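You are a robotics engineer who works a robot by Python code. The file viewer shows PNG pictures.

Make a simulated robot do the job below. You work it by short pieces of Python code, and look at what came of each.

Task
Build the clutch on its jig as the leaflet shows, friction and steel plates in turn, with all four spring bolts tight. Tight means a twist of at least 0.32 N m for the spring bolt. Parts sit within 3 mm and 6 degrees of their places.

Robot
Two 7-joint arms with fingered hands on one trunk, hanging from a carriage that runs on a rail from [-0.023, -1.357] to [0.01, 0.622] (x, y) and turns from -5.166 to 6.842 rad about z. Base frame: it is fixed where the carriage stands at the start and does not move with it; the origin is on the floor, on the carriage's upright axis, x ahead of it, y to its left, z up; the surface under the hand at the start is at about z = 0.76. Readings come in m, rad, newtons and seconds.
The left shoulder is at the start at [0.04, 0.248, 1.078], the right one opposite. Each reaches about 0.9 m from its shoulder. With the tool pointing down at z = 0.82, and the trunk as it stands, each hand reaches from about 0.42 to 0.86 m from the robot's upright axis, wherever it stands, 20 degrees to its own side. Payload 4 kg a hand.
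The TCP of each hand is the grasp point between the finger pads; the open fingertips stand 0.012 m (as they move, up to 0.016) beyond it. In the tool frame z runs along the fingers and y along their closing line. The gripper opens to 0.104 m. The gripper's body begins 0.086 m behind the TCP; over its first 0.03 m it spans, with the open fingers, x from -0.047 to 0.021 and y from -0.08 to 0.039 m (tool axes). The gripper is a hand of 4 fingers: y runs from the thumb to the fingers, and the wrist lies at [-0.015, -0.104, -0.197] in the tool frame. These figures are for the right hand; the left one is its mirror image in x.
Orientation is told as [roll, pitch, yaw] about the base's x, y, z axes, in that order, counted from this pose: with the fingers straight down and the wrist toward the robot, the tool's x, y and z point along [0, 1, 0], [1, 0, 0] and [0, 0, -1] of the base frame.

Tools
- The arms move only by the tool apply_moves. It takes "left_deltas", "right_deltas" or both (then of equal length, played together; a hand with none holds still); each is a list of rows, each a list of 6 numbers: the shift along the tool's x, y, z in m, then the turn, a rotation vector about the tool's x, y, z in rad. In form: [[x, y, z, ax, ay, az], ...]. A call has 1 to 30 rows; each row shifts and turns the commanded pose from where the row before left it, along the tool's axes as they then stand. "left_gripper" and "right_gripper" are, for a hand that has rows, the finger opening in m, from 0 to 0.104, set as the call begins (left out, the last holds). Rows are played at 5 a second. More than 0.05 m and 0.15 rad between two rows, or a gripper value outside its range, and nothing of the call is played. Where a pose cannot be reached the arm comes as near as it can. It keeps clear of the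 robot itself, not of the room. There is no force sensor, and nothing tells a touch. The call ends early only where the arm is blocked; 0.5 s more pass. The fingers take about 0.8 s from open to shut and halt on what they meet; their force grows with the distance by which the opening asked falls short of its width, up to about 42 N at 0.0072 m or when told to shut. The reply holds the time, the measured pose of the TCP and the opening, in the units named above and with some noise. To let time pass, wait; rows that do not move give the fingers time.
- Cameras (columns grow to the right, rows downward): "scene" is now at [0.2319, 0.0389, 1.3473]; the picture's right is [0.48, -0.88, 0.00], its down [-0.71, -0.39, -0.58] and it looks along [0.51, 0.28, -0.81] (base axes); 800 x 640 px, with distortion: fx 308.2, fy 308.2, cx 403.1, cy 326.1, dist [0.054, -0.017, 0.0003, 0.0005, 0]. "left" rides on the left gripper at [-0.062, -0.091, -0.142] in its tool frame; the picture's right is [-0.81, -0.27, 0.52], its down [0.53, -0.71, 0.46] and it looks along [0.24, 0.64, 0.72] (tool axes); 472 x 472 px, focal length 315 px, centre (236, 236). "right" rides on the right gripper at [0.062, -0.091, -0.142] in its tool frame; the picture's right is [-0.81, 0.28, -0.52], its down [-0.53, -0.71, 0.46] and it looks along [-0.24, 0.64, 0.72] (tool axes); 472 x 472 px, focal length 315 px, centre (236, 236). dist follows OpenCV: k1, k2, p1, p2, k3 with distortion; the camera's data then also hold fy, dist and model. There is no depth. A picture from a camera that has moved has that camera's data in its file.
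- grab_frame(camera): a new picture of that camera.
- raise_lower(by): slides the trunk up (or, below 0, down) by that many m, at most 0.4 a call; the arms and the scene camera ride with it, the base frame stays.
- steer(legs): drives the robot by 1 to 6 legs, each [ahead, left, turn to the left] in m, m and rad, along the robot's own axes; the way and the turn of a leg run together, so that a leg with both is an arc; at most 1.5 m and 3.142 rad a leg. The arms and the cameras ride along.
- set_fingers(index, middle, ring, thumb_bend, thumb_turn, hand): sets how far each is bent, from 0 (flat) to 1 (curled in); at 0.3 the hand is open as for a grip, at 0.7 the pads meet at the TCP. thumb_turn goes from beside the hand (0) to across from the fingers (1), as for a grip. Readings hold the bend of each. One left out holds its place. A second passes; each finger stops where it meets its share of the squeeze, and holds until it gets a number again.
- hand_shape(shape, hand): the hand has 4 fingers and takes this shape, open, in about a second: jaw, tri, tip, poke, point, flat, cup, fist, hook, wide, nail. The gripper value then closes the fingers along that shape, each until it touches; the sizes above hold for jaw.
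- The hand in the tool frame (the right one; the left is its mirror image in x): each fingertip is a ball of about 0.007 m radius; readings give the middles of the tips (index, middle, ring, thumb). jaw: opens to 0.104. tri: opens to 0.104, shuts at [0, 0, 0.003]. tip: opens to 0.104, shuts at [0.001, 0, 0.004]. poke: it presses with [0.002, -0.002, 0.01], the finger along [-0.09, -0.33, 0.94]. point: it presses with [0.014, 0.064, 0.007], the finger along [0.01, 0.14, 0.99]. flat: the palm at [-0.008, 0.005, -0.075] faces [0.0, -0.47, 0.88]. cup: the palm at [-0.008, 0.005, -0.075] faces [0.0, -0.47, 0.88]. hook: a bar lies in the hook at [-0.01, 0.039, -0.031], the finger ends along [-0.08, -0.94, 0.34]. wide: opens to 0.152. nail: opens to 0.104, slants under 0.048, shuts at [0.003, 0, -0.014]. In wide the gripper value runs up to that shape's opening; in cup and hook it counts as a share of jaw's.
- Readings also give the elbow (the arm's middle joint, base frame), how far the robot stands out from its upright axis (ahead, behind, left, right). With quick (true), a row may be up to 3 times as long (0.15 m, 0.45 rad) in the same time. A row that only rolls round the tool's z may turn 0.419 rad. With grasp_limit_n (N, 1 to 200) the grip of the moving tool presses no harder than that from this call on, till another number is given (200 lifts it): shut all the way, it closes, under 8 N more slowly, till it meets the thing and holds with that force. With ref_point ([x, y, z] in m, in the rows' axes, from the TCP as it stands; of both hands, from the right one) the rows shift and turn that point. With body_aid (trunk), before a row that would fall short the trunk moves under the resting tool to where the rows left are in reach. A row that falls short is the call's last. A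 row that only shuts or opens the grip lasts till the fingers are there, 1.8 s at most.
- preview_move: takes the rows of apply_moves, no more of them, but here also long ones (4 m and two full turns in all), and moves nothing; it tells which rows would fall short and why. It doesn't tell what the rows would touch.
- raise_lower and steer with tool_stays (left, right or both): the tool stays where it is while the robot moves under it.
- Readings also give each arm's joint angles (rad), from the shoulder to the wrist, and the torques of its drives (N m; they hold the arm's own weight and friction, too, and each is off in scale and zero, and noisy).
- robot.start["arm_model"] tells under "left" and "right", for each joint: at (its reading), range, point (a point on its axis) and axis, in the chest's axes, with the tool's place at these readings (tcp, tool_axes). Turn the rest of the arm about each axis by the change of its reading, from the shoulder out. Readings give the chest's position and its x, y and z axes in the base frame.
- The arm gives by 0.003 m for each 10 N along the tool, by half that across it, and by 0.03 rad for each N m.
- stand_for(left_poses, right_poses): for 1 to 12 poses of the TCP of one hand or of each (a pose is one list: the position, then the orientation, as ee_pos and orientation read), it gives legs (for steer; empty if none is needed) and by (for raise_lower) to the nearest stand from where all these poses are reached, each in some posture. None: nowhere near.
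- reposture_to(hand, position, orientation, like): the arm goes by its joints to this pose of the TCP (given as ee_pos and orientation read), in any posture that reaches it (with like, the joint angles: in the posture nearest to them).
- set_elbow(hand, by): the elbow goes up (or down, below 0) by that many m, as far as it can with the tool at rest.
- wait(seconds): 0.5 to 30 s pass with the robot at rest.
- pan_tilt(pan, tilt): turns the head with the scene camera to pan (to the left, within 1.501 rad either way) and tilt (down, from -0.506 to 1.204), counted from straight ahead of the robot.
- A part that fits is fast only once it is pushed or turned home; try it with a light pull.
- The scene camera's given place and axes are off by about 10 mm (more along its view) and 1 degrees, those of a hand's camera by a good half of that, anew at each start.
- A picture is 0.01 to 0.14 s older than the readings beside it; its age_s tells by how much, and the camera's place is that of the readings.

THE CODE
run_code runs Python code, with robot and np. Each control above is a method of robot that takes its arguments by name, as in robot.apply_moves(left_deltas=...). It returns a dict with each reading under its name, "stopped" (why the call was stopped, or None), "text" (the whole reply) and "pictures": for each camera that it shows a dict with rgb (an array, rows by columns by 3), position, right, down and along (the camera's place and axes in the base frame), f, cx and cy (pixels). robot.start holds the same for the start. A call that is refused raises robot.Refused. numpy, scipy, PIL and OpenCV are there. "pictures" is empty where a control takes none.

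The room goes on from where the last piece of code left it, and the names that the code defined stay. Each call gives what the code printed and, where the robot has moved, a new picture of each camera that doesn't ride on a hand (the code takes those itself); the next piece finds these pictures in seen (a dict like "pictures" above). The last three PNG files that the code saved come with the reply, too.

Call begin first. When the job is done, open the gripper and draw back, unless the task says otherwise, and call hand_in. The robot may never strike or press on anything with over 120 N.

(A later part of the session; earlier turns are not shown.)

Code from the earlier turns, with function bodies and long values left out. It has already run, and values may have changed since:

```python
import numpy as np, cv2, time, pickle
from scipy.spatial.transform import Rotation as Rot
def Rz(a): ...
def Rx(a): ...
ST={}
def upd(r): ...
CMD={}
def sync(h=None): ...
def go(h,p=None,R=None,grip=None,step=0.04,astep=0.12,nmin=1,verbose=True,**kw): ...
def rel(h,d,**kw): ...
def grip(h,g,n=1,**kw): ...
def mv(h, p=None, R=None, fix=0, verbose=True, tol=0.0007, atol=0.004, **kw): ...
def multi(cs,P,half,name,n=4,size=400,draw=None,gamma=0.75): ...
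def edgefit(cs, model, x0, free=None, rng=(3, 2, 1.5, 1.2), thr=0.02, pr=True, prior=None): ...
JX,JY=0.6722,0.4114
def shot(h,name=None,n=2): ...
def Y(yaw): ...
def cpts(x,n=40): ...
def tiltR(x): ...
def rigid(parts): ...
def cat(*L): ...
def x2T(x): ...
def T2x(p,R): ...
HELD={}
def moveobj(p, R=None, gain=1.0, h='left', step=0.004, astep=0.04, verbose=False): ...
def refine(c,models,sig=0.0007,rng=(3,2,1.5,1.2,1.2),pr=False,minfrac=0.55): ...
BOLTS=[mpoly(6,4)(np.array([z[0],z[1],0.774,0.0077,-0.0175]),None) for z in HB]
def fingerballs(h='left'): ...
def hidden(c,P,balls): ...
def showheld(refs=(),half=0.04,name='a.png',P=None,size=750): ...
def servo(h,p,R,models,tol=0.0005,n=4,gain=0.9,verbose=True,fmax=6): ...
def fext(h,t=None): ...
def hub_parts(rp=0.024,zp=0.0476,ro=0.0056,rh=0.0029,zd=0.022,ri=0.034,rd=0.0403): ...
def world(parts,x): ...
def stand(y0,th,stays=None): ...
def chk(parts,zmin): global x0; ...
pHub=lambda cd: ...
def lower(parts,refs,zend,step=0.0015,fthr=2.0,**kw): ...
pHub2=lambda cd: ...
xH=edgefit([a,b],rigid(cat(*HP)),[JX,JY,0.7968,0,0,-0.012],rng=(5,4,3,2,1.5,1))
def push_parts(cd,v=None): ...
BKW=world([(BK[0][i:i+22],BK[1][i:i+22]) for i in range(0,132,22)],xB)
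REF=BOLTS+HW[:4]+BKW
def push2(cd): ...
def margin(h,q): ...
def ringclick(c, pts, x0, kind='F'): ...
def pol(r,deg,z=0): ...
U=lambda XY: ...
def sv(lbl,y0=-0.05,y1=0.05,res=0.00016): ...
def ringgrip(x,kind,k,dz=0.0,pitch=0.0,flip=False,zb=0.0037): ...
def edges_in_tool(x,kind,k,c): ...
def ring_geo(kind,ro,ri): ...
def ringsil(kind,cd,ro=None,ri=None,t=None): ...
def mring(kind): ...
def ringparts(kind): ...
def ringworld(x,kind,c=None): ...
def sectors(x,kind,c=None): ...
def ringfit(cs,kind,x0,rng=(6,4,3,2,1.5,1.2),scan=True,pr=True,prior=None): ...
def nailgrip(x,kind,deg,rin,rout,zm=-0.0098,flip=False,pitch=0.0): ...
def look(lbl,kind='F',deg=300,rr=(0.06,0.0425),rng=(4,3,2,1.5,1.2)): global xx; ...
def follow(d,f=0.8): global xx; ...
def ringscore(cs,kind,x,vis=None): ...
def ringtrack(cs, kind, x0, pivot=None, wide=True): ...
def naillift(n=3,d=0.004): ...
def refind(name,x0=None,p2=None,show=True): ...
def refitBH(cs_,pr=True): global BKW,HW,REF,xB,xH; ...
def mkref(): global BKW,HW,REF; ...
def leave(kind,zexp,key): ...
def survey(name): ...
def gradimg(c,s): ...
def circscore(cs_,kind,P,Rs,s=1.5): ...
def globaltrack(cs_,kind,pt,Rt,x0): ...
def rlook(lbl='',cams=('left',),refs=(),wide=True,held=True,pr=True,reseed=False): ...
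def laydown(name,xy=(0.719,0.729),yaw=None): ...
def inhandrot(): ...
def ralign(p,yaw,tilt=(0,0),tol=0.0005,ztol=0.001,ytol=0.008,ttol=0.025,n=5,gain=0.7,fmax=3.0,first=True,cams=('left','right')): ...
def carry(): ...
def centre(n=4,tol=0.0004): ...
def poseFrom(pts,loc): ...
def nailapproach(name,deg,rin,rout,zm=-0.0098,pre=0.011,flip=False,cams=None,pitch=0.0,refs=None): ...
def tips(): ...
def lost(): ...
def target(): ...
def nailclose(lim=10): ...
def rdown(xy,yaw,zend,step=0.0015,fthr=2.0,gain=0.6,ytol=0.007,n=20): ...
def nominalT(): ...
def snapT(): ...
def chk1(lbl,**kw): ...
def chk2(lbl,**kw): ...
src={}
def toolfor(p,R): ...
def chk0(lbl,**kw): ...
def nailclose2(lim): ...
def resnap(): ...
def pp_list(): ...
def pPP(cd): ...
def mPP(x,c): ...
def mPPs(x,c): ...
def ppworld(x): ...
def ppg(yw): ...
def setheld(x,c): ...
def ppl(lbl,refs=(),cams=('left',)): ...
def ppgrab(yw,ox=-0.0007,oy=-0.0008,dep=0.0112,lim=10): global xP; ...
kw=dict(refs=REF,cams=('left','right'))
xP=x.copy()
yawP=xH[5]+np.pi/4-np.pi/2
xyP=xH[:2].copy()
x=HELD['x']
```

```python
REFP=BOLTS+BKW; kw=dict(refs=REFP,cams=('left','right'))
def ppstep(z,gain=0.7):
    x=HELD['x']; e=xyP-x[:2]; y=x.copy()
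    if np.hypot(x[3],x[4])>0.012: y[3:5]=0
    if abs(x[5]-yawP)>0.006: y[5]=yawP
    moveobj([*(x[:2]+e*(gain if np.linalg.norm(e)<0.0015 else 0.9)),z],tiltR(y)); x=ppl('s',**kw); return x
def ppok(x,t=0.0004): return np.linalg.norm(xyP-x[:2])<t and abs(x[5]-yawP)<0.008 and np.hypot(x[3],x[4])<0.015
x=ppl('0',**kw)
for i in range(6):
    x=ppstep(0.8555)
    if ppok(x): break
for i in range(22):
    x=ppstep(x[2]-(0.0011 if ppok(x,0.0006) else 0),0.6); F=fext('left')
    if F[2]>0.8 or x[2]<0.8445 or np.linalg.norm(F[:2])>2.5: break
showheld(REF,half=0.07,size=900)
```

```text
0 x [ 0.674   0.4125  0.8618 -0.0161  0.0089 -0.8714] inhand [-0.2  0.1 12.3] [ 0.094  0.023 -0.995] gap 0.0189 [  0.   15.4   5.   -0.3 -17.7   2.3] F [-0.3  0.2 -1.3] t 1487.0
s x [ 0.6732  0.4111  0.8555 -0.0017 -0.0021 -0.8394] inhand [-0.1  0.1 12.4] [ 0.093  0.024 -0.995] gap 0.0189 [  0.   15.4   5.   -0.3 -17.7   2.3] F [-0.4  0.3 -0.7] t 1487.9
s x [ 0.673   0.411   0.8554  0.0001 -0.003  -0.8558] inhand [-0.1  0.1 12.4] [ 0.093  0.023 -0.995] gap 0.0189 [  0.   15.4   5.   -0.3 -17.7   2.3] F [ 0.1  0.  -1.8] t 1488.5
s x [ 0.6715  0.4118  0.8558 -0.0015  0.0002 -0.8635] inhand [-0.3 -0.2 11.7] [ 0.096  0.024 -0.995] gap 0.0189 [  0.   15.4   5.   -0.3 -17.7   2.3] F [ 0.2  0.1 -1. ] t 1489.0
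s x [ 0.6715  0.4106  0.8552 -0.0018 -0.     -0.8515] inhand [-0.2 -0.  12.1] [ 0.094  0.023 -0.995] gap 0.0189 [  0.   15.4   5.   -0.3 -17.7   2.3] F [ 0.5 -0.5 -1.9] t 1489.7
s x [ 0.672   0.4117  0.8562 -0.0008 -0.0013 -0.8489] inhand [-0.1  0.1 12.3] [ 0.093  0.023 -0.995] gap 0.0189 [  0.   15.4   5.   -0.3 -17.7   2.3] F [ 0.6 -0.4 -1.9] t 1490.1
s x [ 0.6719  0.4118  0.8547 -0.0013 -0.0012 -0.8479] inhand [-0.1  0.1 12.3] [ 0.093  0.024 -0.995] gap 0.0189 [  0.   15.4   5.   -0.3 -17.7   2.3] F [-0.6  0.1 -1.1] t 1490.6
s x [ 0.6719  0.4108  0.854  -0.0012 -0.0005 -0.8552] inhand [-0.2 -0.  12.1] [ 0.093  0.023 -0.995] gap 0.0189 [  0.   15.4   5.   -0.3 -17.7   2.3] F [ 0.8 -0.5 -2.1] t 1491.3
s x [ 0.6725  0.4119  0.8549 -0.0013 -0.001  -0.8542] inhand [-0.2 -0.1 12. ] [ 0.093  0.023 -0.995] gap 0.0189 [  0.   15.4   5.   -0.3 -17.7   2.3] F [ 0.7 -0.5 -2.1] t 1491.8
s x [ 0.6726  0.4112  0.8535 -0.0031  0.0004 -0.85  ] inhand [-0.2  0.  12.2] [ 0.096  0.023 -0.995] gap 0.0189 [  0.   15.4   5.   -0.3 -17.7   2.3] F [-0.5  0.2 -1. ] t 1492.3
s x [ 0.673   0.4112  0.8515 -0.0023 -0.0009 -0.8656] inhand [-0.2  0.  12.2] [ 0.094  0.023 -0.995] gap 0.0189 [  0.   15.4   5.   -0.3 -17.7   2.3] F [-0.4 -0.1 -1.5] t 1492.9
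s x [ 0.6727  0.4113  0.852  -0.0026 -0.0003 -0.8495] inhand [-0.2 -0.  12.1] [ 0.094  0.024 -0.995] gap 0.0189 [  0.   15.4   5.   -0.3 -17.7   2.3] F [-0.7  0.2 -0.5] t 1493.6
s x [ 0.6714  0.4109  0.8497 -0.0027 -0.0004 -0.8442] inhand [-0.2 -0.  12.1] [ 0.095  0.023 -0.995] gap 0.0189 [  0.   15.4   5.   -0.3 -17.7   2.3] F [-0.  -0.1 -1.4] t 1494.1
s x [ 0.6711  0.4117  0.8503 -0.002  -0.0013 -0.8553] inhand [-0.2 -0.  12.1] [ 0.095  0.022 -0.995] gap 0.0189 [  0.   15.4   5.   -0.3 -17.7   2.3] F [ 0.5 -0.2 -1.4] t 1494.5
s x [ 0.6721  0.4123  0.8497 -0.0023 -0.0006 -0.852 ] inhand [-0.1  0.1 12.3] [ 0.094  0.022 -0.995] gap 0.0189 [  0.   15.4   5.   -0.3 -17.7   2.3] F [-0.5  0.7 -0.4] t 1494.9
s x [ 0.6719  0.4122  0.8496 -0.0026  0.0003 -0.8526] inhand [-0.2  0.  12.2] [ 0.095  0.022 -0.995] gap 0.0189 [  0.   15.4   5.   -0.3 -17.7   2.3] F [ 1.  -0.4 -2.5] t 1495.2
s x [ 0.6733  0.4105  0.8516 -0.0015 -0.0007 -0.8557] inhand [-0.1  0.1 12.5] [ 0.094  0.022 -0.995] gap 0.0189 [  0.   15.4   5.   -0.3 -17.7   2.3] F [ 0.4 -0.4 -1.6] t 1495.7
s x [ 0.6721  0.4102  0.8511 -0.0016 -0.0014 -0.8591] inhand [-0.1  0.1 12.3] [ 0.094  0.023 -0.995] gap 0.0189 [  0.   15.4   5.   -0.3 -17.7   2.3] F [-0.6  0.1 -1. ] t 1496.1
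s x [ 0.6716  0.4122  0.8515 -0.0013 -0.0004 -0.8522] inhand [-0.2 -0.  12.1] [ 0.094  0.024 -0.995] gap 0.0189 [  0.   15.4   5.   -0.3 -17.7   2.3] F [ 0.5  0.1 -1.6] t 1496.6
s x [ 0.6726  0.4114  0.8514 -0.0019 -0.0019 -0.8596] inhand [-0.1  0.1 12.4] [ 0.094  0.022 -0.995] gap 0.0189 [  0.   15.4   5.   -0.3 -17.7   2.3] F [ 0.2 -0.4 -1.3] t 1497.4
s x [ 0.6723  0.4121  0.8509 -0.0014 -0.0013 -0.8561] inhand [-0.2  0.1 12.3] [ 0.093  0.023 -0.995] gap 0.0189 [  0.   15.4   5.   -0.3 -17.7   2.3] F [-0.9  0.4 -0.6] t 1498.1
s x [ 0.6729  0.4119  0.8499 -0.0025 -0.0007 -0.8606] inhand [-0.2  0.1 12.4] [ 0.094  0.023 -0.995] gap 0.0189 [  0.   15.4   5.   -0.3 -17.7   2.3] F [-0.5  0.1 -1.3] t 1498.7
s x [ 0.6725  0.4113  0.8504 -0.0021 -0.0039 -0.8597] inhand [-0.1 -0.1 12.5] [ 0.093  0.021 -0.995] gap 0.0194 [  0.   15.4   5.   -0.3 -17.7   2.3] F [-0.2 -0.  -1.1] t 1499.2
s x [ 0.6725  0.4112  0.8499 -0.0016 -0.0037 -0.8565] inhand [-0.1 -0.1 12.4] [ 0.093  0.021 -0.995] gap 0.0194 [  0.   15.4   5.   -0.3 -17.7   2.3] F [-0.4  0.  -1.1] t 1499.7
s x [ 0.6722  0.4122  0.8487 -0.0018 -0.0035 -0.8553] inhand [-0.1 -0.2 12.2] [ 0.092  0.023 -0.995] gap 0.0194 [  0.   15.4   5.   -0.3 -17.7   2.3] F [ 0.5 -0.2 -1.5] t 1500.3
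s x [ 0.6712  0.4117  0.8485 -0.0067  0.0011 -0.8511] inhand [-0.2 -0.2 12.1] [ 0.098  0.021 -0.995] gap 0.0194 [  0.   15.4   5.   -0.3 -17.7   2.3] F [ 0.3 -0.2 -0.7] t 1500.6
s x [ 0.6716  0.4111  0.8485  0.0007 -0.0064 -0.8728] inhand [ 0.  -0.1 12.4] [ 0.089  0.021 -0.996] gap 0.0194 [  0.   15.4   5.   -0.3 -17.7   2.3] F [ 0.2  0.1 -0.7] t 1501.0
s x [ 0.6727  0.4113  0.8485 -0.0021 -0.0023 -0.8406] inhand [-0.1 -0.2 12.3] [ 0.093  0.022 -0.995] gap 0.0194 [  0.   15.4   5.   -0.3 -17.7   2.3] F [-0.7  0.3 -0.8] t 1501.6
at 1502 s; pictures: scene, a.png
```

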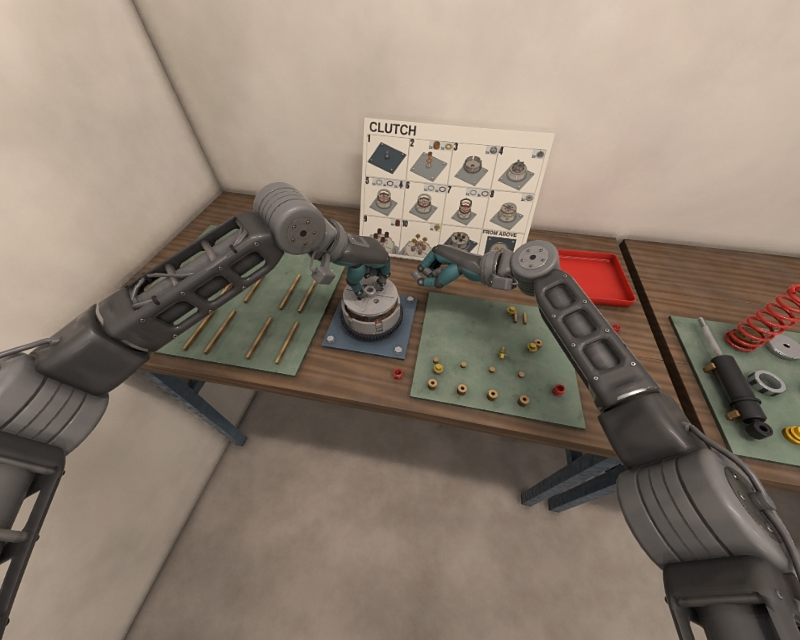

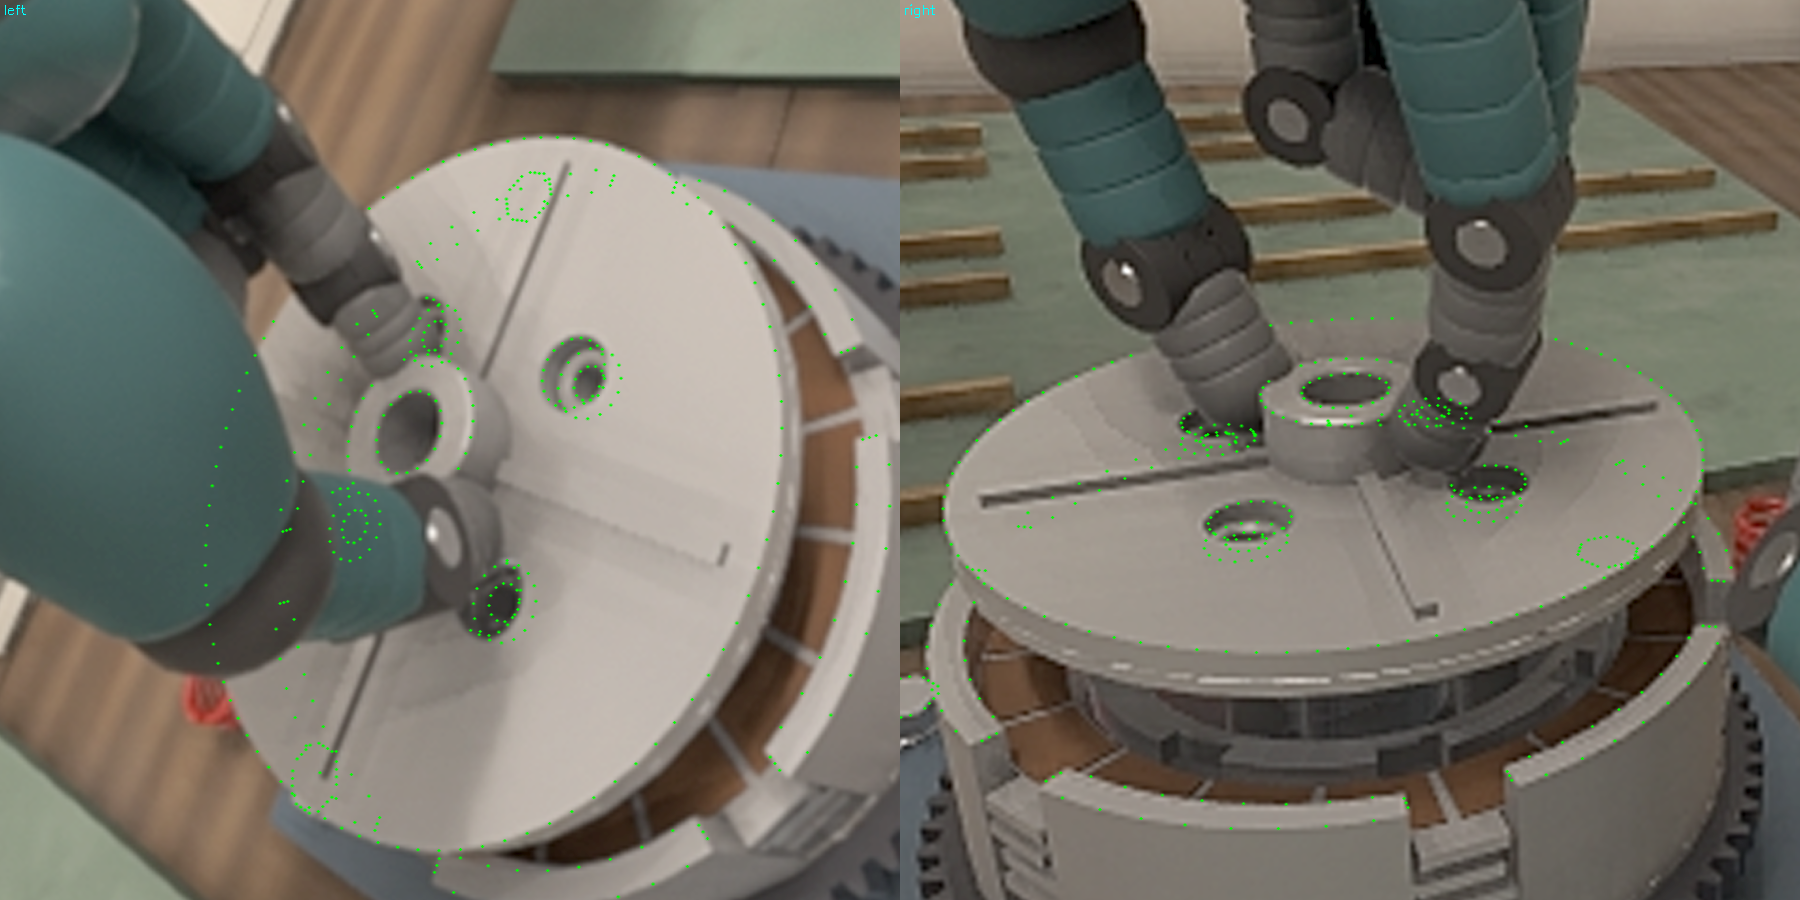

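```python
for i in range(8):
    x=HELD['x']; e=xyP-x[:2]; y=x.copy(); y[5]+=0.5*(yawP-x[5])
    F=fext('left'); dz=0.0012 if F[2]<0.8 else 0.0003
    moveobj([*(x[:2]+0.5*e),x[2]-dz],tiltR(y)); x=ppl('p',**kw); F=fext('left')
    if x[2]<0.8452 or F[2]>4 or np.linalg.norm(F[:2])>4: break
showheld(REF,half=0.05,size=900)
```

```text
p x [ 0.6718  0.4111  0.847   0.     -0.0057 -0.8403] inhand [-0.  -0.2 12.3] [ 0.09   0.021 -0.996] gap 0.0194 [  0.   15.4   5.   -0.3 -17.7   2.3] F [ 0.1  0.2 -1.4] t 1502.1
p x [ 0.6717  0.4114  0.846  -0.0038 -0.     -0.8084] inhand [-0.1 -0.1 12.1] [ 0.095  0.023 -0.995] gap 0.0197 [  0.   15.4   5.   -0.3 -17.7   2.3] F [ 0.6 -1.3  0. ] t 1502.7
p x [ 0.6725  0.4109  0.8452 -0.0053  0.0146 -0.82  ] inhand [-0.4 -0.3 12. ] [ 0.108  0.03  -0.994] gap 0.0199 [  0.   15.4   5.   -0.3 -17.7   2.3] F [-0.1 -0.8  0.5] t 1503.3
at 1503 s; pictures: scene, a.png
```

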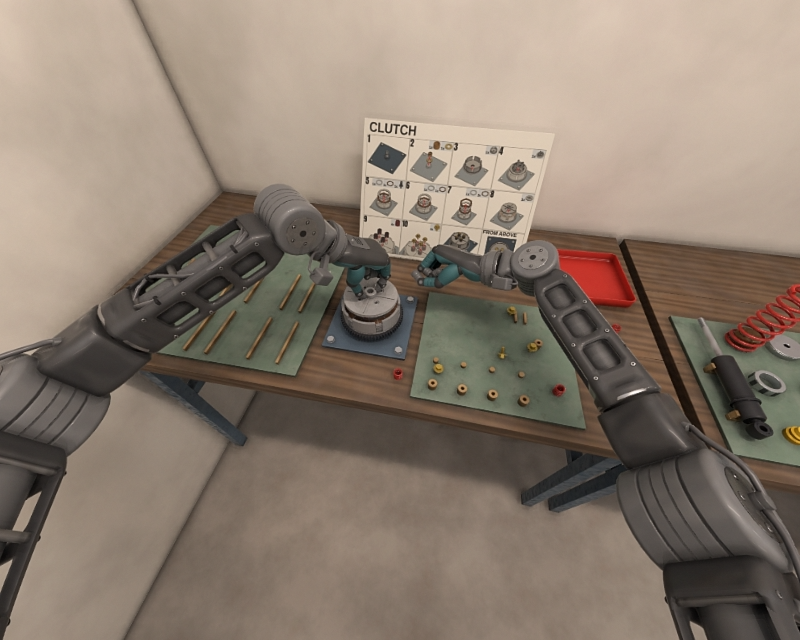

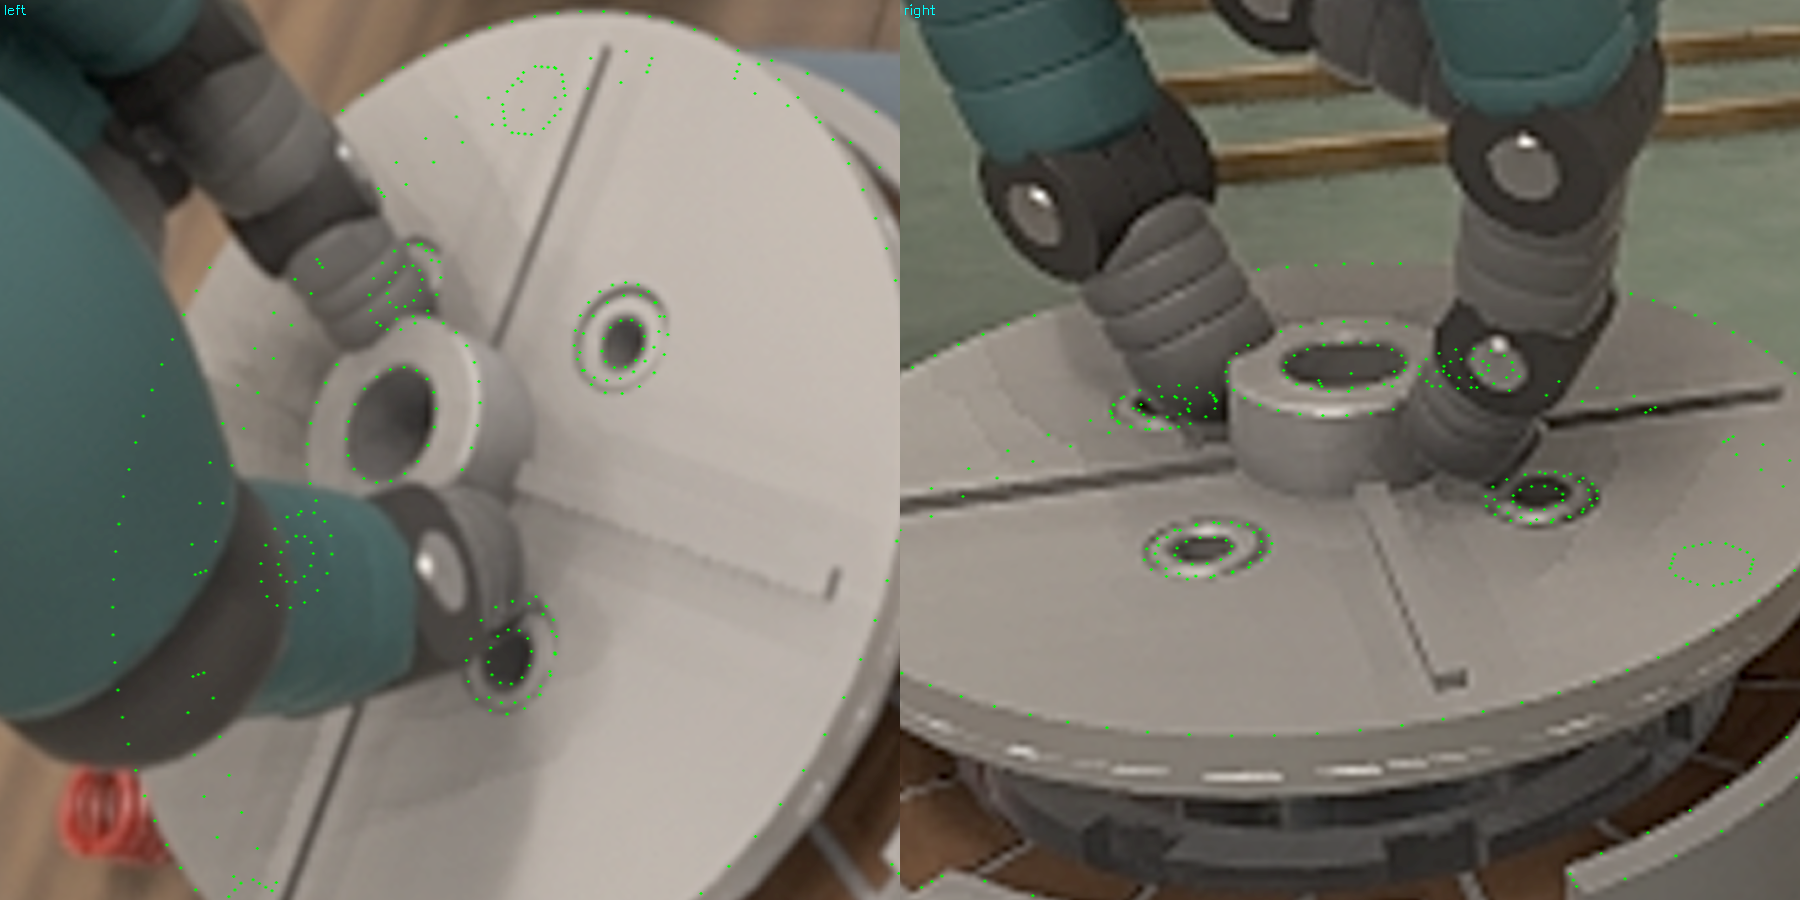

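```python
grip('left',0.028,n=2,grasp_limit_n=5); print(fext('left'))
sync('left'); rel('left',[0,0,0.006],step=0.003,verbose=False); rel('left',[0,0,0.03],step=0.012,verbose=False)
a,b=[refine(shot(k),REFP) for k in('left','right')]
xP=edgefit([a,b],mPP,[*xyP,0.8245,0,0,-0.83],rng=(4,3,2,1.5,1.2))
multi([('L',a),('R',b)],[JX,JY,0.825],0.07,'a.png',n=2,size=900,draw=[mPP(xP,None)[0]])
```

```text
left p [0.6729 0.409  0.8565] o [ 0.094 -0.024 -0.853] gap 0.0292 err mm [ 1.8 -1.9 -0.4] mrad [ 2.  0. -1.] t 1504.8
[ 0.4245 -1.5173  2.0287]
fit [ 0.6717  0.4118  0.8252 -0.0004  0.007  -0.8794] n 374 med 0.31
at 1507 s; pictures: scene, a.png
```

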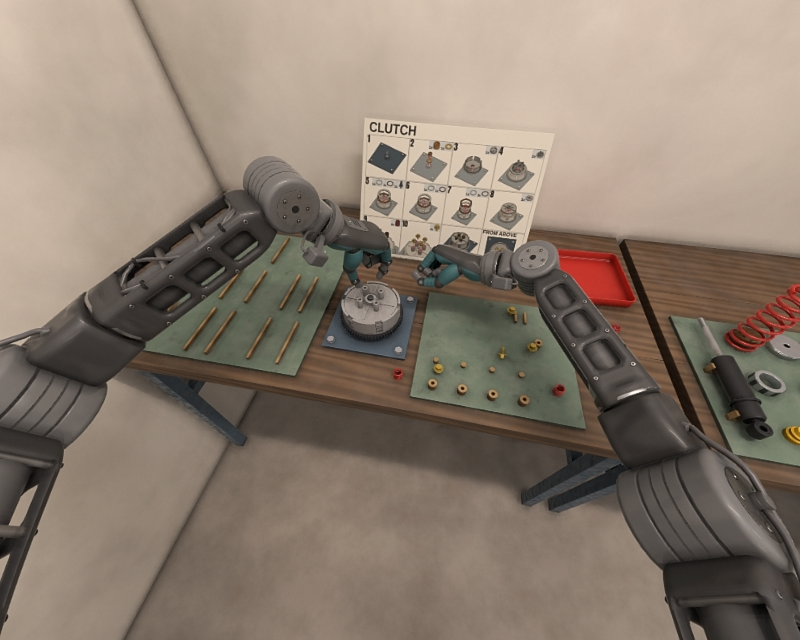

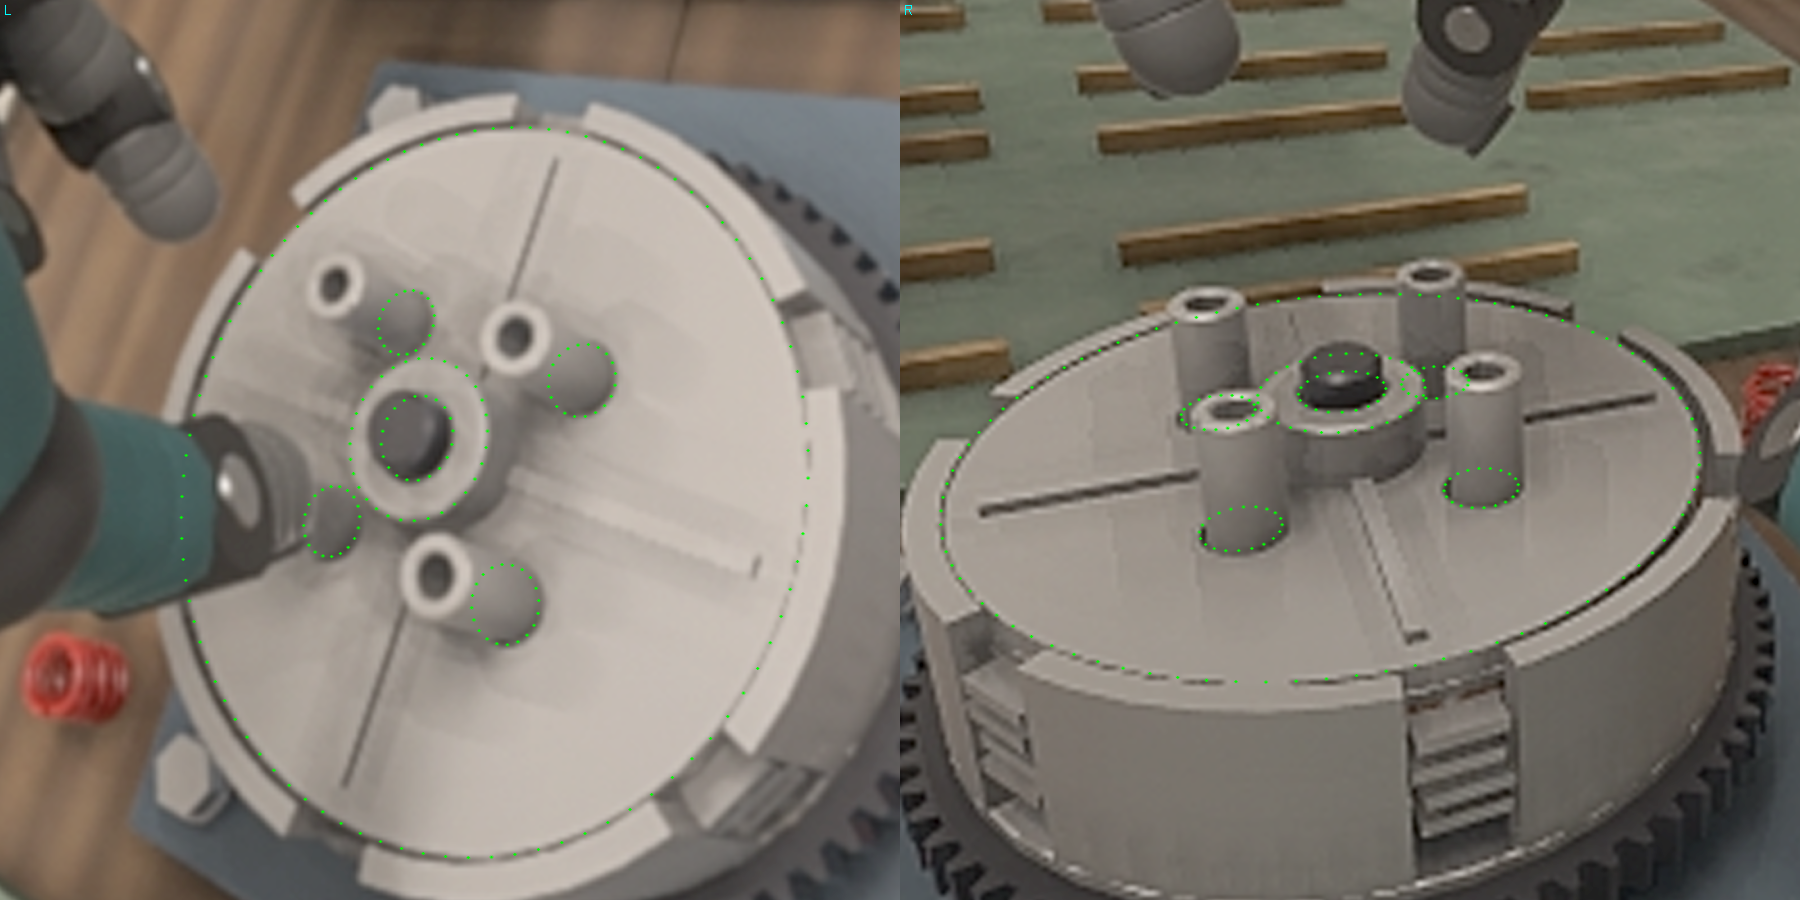

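```python
def postmodel(x,c=None):
    L=[]
    for k in range(4):
        a=x[3]+k*np.pi/2; q=[x[0]+0.024*np.cos(a),x[1]+0.024*np.sin(a),x[2]]
        L+= [cpts([*q,x[4]],24),cpts([*q,x[5]],16)]
    return cat(*L)
xQ=edgefit([a,b],postmodel,[0.6721,0.4114,0.845,-0.879,0.0052,0.0027],rng=(3,2,1.5,1.2))
vs=[]
for p,yw in (([0.74,0.50,0.87],0.0),([0.765,0.49,0.825],-0.5),([0.77,0.475,0.815],0.2)):
    mv('left',p,Y(yw),verbose=False); vs.append(refine(shot('left'),REFP))
vs.append(refine(shot('right'),REFP))
multi([(i,v) for i,v in enumerate(vs)],[0.7845,0.4755,0.77],0.02,'a.png',n=4,size=480,draw=[cpts([0.7845,0.4755,0.779,0.0082],24)[0],cpts([0.7845,0.4755,0.760,0.0082],24)[0]])
```

```text
fit [ 0.6721  0.4114  0.845  -0.8564  0.0054  0.0029] n 294 med 0.21
at 1512 s; pictures: scene, a.png
```

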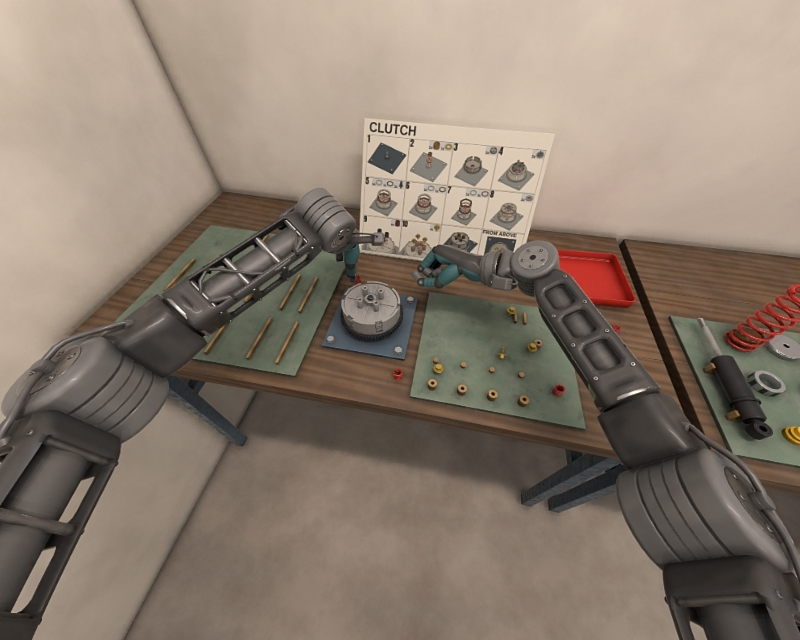

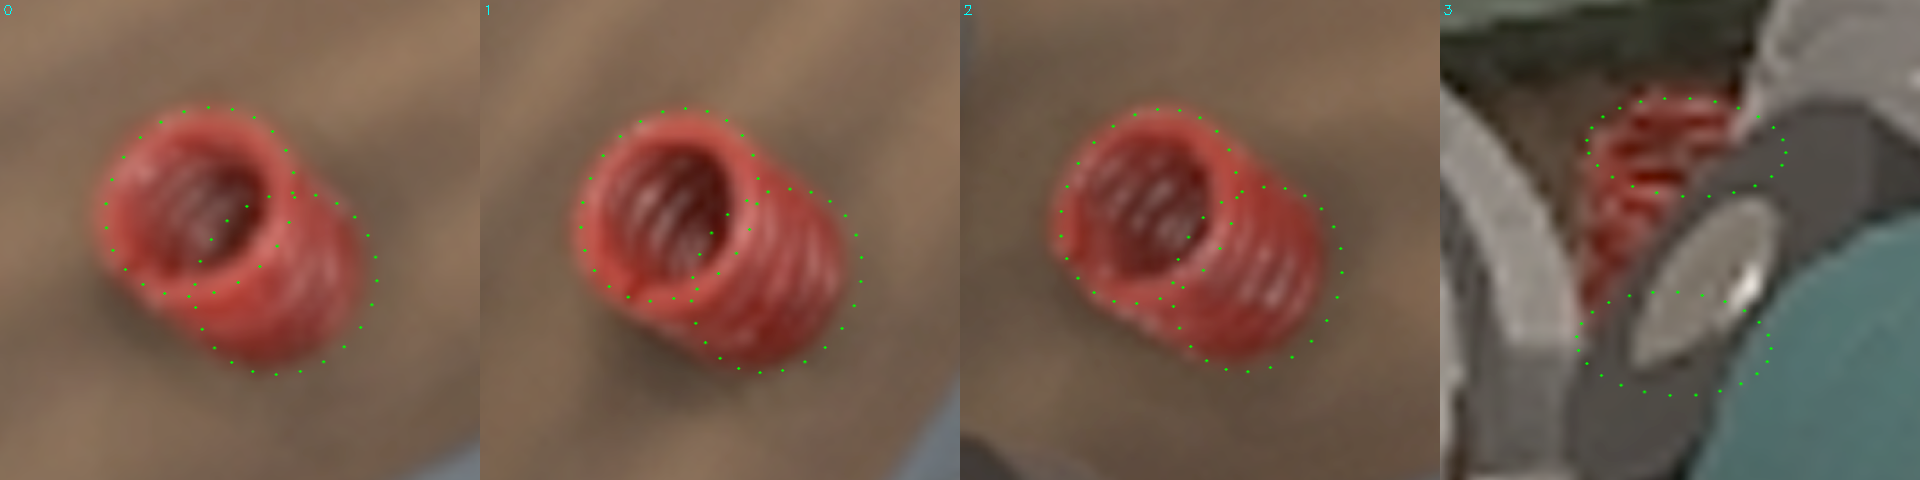

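```python
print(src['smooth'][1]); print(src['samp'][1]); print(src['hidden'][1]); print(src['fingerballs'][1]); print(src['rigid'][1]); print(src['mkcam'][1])
def colcam(c,kind):
    im=c['rgb'].astype(np.float32)+3; R_,G_,B_=im[...,0],im[...,1],im[...,2]
    if kind=='red': s=np.clip(((R_-G_)/(R_+G_)-0.16)/0.16,0,1)
    else: s=np.clip(((G_-B_)/(G_+B_)-0.17)/0.14,0,1)*np.clip((G_/R_-0.70)/0.08,0,1)*np.clip((1.02-G_/R_)/0.05,0,1)
    o={k:v for k,v in c.items() if k!='_g'}; o['rgb0']=c['rgb']; o['rgb']=np.repeat((s*255).astype(np.uint8)[...,None],3,2); return o
cs=[colcam(v,'red') for v in vs]
multi([(i,v) for i,v in enumerate(cs)],[0.7845,0.4755,0.77],0.02,'a.png',n=4,size=480,draw=[cpts([0.7845,0.4755,0.779,0.0082],24)[0],cpts([0.7845,0.4755,0.760,0.0082],24)[0]])
```

```text
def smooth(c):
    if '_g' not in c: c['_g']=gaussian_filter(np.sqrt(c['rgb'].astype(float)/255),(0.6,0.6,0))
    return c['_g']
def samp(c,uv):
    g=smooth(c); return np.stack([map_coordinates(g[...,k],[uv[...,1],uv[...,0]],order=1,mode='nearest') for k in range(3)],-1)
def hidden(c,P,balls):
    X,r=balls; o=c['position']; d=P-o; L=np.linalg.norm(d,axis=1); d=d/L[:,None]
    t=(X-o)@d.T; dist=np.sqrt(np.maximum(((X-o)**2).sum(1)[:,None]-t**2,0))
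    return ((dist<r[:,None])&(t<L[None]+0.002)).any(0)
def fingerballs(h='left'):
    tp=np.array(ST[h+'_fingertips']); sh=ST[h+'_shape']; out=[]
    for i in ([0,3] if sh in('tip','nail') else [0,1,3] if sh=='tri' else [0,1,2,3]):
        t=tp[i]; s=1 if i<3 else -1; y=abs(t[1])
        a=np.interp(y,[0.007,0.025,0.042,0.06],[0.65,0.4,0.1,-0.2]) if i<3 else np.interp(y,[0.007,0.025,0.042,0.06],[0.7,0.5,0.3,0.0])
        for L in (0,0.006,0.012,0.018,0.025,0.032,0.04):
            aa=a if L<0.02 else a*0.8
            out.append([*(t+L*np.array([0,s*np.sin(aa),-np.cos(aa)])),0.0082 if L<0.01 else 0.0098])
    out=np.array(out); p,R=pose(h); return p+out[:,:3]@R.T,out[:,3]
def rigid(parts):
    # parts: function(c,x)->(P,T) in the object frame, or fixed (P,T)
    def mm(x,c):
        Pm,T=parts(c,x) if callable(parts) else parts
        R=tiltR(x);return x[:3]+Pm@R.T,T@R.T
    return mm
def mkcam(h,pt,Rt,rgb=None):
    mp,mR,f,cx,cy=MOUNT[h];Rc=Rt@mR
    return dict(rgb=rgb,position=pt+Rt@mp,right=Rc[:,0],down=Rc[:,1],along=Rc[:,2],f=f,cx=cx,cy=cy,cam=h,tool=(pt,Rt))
at 1512 s; pictures: a.png
```

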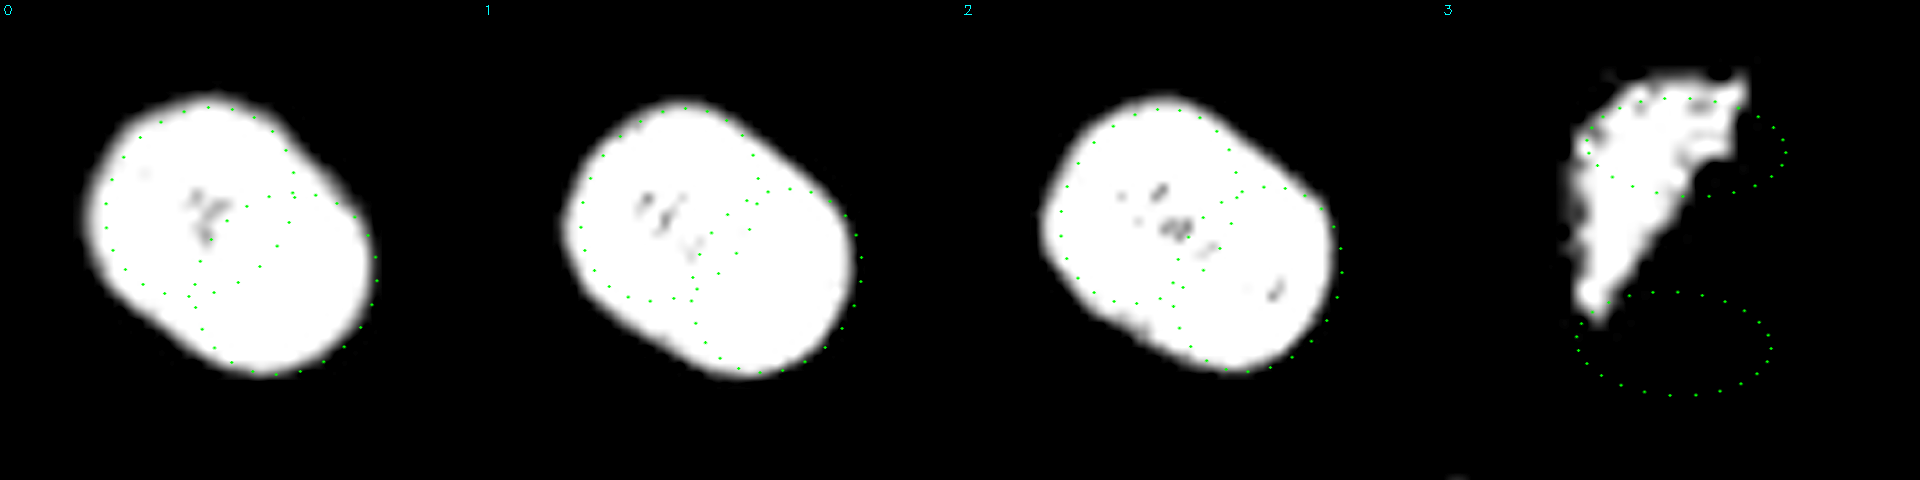

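```python
def colcam(c,kind):
    im=c['rgb'].astype(np.float32)+3; R_,G_,B_=im[...,0],im[...,1],im[...,2]
    if kind=='red':
        s=np.clip(((R_-G_)/(R_+G_)-0.17)/0.19,0,1); s=cv2.morphologyEx(s,cv2.MORPH_CLOSE,cv2.getStructuringElement(cv2.MORPH_ELLIPSE,(5,5)))
    else: s=np.clip(((G_-B_)/(G_+B_)-0.17)/0.14,0,1)*np.clip((G_/R_-0.70)/0.08,0,1)*np.clip((1.02-G_/R_)/0.05,0,1)
    o={k:v for k,v in c.items() if k!='_g'}; o['rgb0']=c['rgb']; o['rgb']=np.repeat((s*s*255).astype(np.uint8)[...,None],3,2); return o
SP=dict(r=0.0083,z0=0.001,z1=0.0195)
def outline(cd,r,z0,z1,n=14,sil=7):
    a=np.arctan2(cd[1],cd[0]); b=np.arccos(min(0.9,r/np.hypot(cd[0],cd[1]))); L=[]
    for z,t in ((z1,a+np.linspace(b,2*np.pi-b,n)),(z0,a+np.linspace(-b,b,n))):
        L.append((np.stack([r*np.cos(t),r*np.sin(t),0*t+z],1),np.stack([-np.sin(t),np.cos(t),0*t],1)))
    for s in(-1,1):
        t=a+s*b; z=np.linspace(z0,z1,sil+2)[1:-1]; L.append((np.stack([0*z+r*np.cos(t),0*z+r*np.sin(t),z],1),np.tile([0,0,1.],(sil,1))))
    return cat(*L)
def pSpr(cd): return outline(cd,SP['r'],SP['z0'],SP['z1'])
def mSprS(x,c):
    P,T=outline(c['position']-np.array([x[0],x[1],0.76]),x[2],x[3],x[4]); return P+[x[0],x[1],0.76],T
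cs=[colcam(v,'red') for v in vs[:3]]
y=edgefit(cs,mSprS,[0.7845,0.4755,0.0083,0.001,0.0195],rng=(4,3,2,1.5))
y=edgefit(cs,mSprS,[0.7845,0.4755,0.0083,0.001,0.0195],rng=(4,3,2,1.5),free=[0,1,2,4]); SP.update(r=y[2],z1=y[4])
multi([(i,v) for i,v in enumerate(vs[:3])],[*y[:2],0.77],0.02,'a.png',n=3,size=600,draw=[cpts([*y[:2],0.76+y[4],y[2]],24)[0],cpts([*y[:2],0.761,y[2]],24)[0]])
```

```text
fit [0.7849 0.4762 0.0089 0.0024 0.0182] n 126 med 0.15
fit [0.7854 0.4763 0.0087 0.001  0.0177] n 126 med 0.22
at 1512 s; pictures: a.png
```

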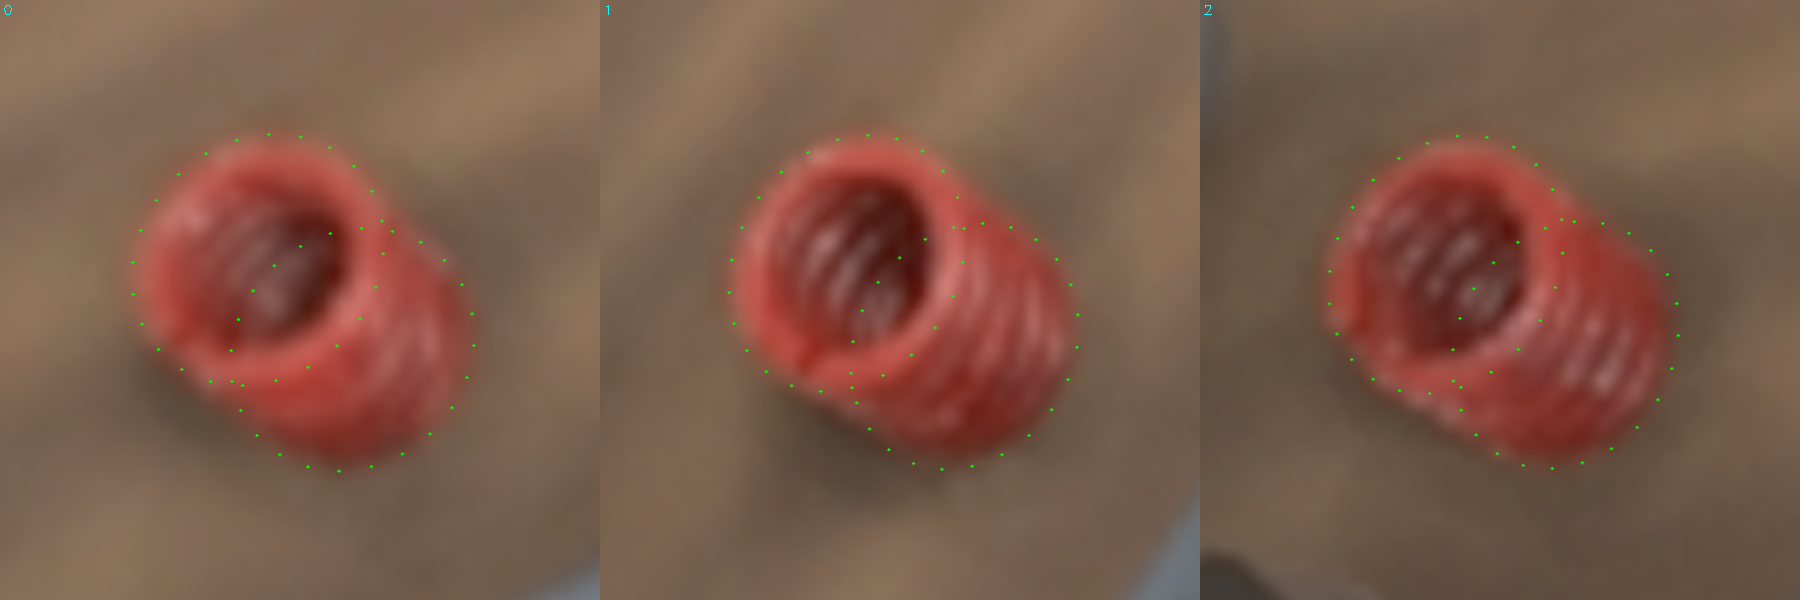

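```python
SP.update(r=0.0087,z0=0.0018,z1=0.0183)
def setposts(x):
    global xQ,POSTS,REFQ
    xQ=np.array(x); POSTS=[np.array([x[0]+0.024*np.cos(x[3]+k*np.pi/2),x[1]+0.024*np.sin(x[3]+k*np.pi/2),x[2]]) for k in range(4)]
    REFQ=BOLTS+BKW+[cat(cpts([*q,x[4]],24),cpts([*q,x[5]],16)) for q in POSTS]
setposts(xQ); print(np.round(POSTS,4))
def cfit(parts,col,x0,cams=('left',),refs=(),free=(0,1),held=False,rng=(4,3,2,1.5,1.2),prior=(.004,.004,.004,.15,.15,.3),lbl='',extra=(),h='left',pr=True):
    raw=[refine(shot(k),refs) if refs else shot(k) for k in cams]; pt,Rt=raw[0]['tool']
    if held: x0=T2x(pt+Rt@HELD['T'][0],Rt@HELD['T'][1])
    p,R=x2T(x0); fb=fingerballs(h); cs=[colcam(c,col) if col else c for c in raw]+list(extra)
    for c in cs[:len(raw)]:
        Pm,T=parts(R.T@(c['position']-p)); v=~hidden(c,p+Pm@R.T,fb); c['pts']=(Pm[v],T[v])
    x=edgefit(cs,rigid(lambda c,x:c['pts']),x0,free=list(free),rng=rng,pr=False,prior=prior)
    p,R=x2T(x); HELD['T']=(Rt.T@(p-pt),Rt.T@R); HELD['x']=x; HELD['col']=cs
    for c,r_ in zip(cs,raw): r_['pts']=c['pts']
    HELD['cs']=raw
    if pr: print(lbl,'x',np.round(x,4),'inhand',np.round(HELD['T'][0]*1000,1),np.round(HELD['T'][1][:,2],3),'gap',ST[h+'_finger_gap'],'F',np.round(fext(h),1),'t',ST['time_s'])
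    return x
def approach(parts,col,x,Rg,off,pre,refs=(),heights=(0.035,0.015,0.006),tol=0.0004,n=6,h='left'):
    # bring the tool so that the standing object's origin lies at off (tool frame)
    x=np.array(x,float); off=np.array(off)
    mv(h,x[:3]-Rg@off+[0,0,heights[0]],Rg,grip=pre,grasp_limit_n=5,verbose=False); x=cfit(parts,col,x,refs=refs,lbl='hi',cams=(h,),h=h,rng=(6,4,3,2,1.5))
    for hh in list(heights[1:])+[0]*n:
        pt,Rt=HELD['cs'][0]['tool']; e=x[:3]-Rg@off+[0,0,hh]-pt
        if hh==0 and np.linalg.norm(e[:2])<tol and abs(e[2])<1.6*tol: break
        CMD[h]=(pt.copy(),Rt.copy()); go(h,pt+e*(0.6 if np.linalg.norm(e)<0.0025 else 0.95),Rg if np.linalg.norm(Rot.from_matrix(Rg@Rt.T).as_rotvec())>0.01 else Rt,step=0.008,verbose=False)
        x=cfit(parts,col,x,refs=refs,lbl='h%g'%hh,cams=(h,),h=h)
        if fext(h)[2]>3: raise RuntimeError('contact')
    CMD[h]=tuple(v.copy() for v in HELD['cs'][0]['tool']); return x
def sprgrab(xy,z,yaw,refs=(),lim=5):
    Rg=Y(yaw); x=approach(pSpr,'red',[*xy,z,0,0,0],Rg,[-0.0004,-0.0008,0.0170],0.028,refs=refs)
    grip('left',0.018,n=2,verbose=False,grasp_limit_n=4); cfit(pSpr,'red',x,refs=refs,lbl='18'); print(tips())
    grip('left',0.0,n=3,verbose=False,grasp_limit_n=lim); cfit(pSpr,'red',x,refs=refs,lbl='shut'); print(tips()); sync('left')
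    rel('left',[0,0,0.012],step=0.004,verbose=False); return cfit(pSpr,'red',None,held=True,free=(0,1,3,4),lbl='lift')
sprgrab((0.7851,0.4762),0.760,-0.3,refs=REFP)
showheld(half=0.03,size=800)
```

```text
[[0.6879 0.3933 0.845 ]
 [0.6903 0.4271 0.845 ]
 [0.6564 0.4295 0.845 ]
 [0.654  0.3957 0.845 ]]
hi x [0.785  0.4764 0.76   0.     0.     0.    ] inhand [ 0.6 -1.4 52.1] [-0.002 -0.001 -1.   ] gap 0.025 F [ 0.  -0.   0.4] t 1513.3
h0.015 x [0.785  0.4762 0.76   0.     0.     0.    ] inhand [ 0.5 -0.3 32.4] [ 0.001 -0.004 -1.   ] gap 0.025 F [-0.1 -0.2  0.3] t 1514.3
h0.006 x [0.7851 0.4761 0.76   0.     0.     0.    ] inhand [-0.2  0.1 23.5] [ 0.001 -0.003 -1.   ] gap 0.025 F [-0.2 -0.1  0.3] t 1515.1
h0 x [0.785  0.4761 0.76   0.     0.     0.    ] inhand [-0.5 -1.9 19.9] [ 0.    -0.003 -1.   ] gap 0.0273 F [-1.1  0.8  4.8] t 1515.8
Traceback (most recent call last):
  File "code246", line 35, in <module>
    sprgrab((0.7851,0.4762),0.760,-0.3,refs=REFP)
    ~~~~~~~^^^^^^^^^^^^^^^^^^^^^^^^^^^^^^^^^^^^^^
  File "code246", line 31, in sprgrab
    Rg=Y(yaw); x=approach(pSpr,'red',[*xy,z,0,0,0],Rg,[-0.0004,-0.0008,0.0170],0.028,refs=refs)
                 ~~~~~~~~^^^^^^^^^^^^^^^^^^^^^^^^^^^^^^^^^^^^^^^^^^^^^^^^^^^^^^^^^^^^^^^^^^^^^^
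  File "code246", line 28, in approach
    if fext(h)[2]>3: raise RuntimeError('contact')
                     ^^^^^^^^^^^^^^^^^^^^^^^^^^^^^
RuntimeError: contact
at 1516 s; pictures: scene
```

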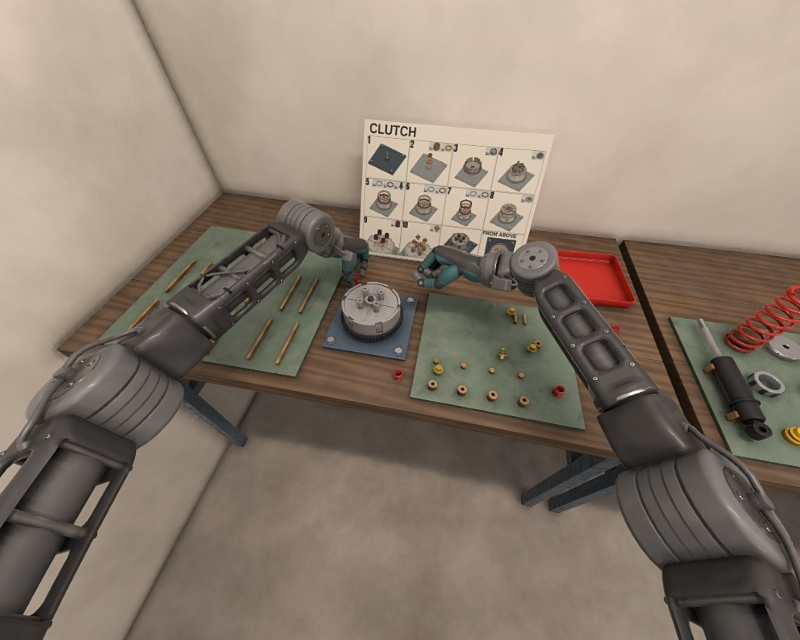

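```python
sync('left'); rel('left',[0,0,0.002],verbose=False); print(fext('left'),tips())
c=refine(shot('left'),REFP); multi([('L',c),('v',vs[0])],[0.775,0.478,0.768],0.04,'a.png',n=2,size=800,draw=[[0.765,0.49,0.768],[0.765,0.47,0.768],[0.745,0.49,0.768]])
```

```text
[-0.5518 -0.0034  0.5482] [  0.2  22.4   3.5  -0.4 -21.2   2.4]
at 1516 s; pictures: scene, a.png
```

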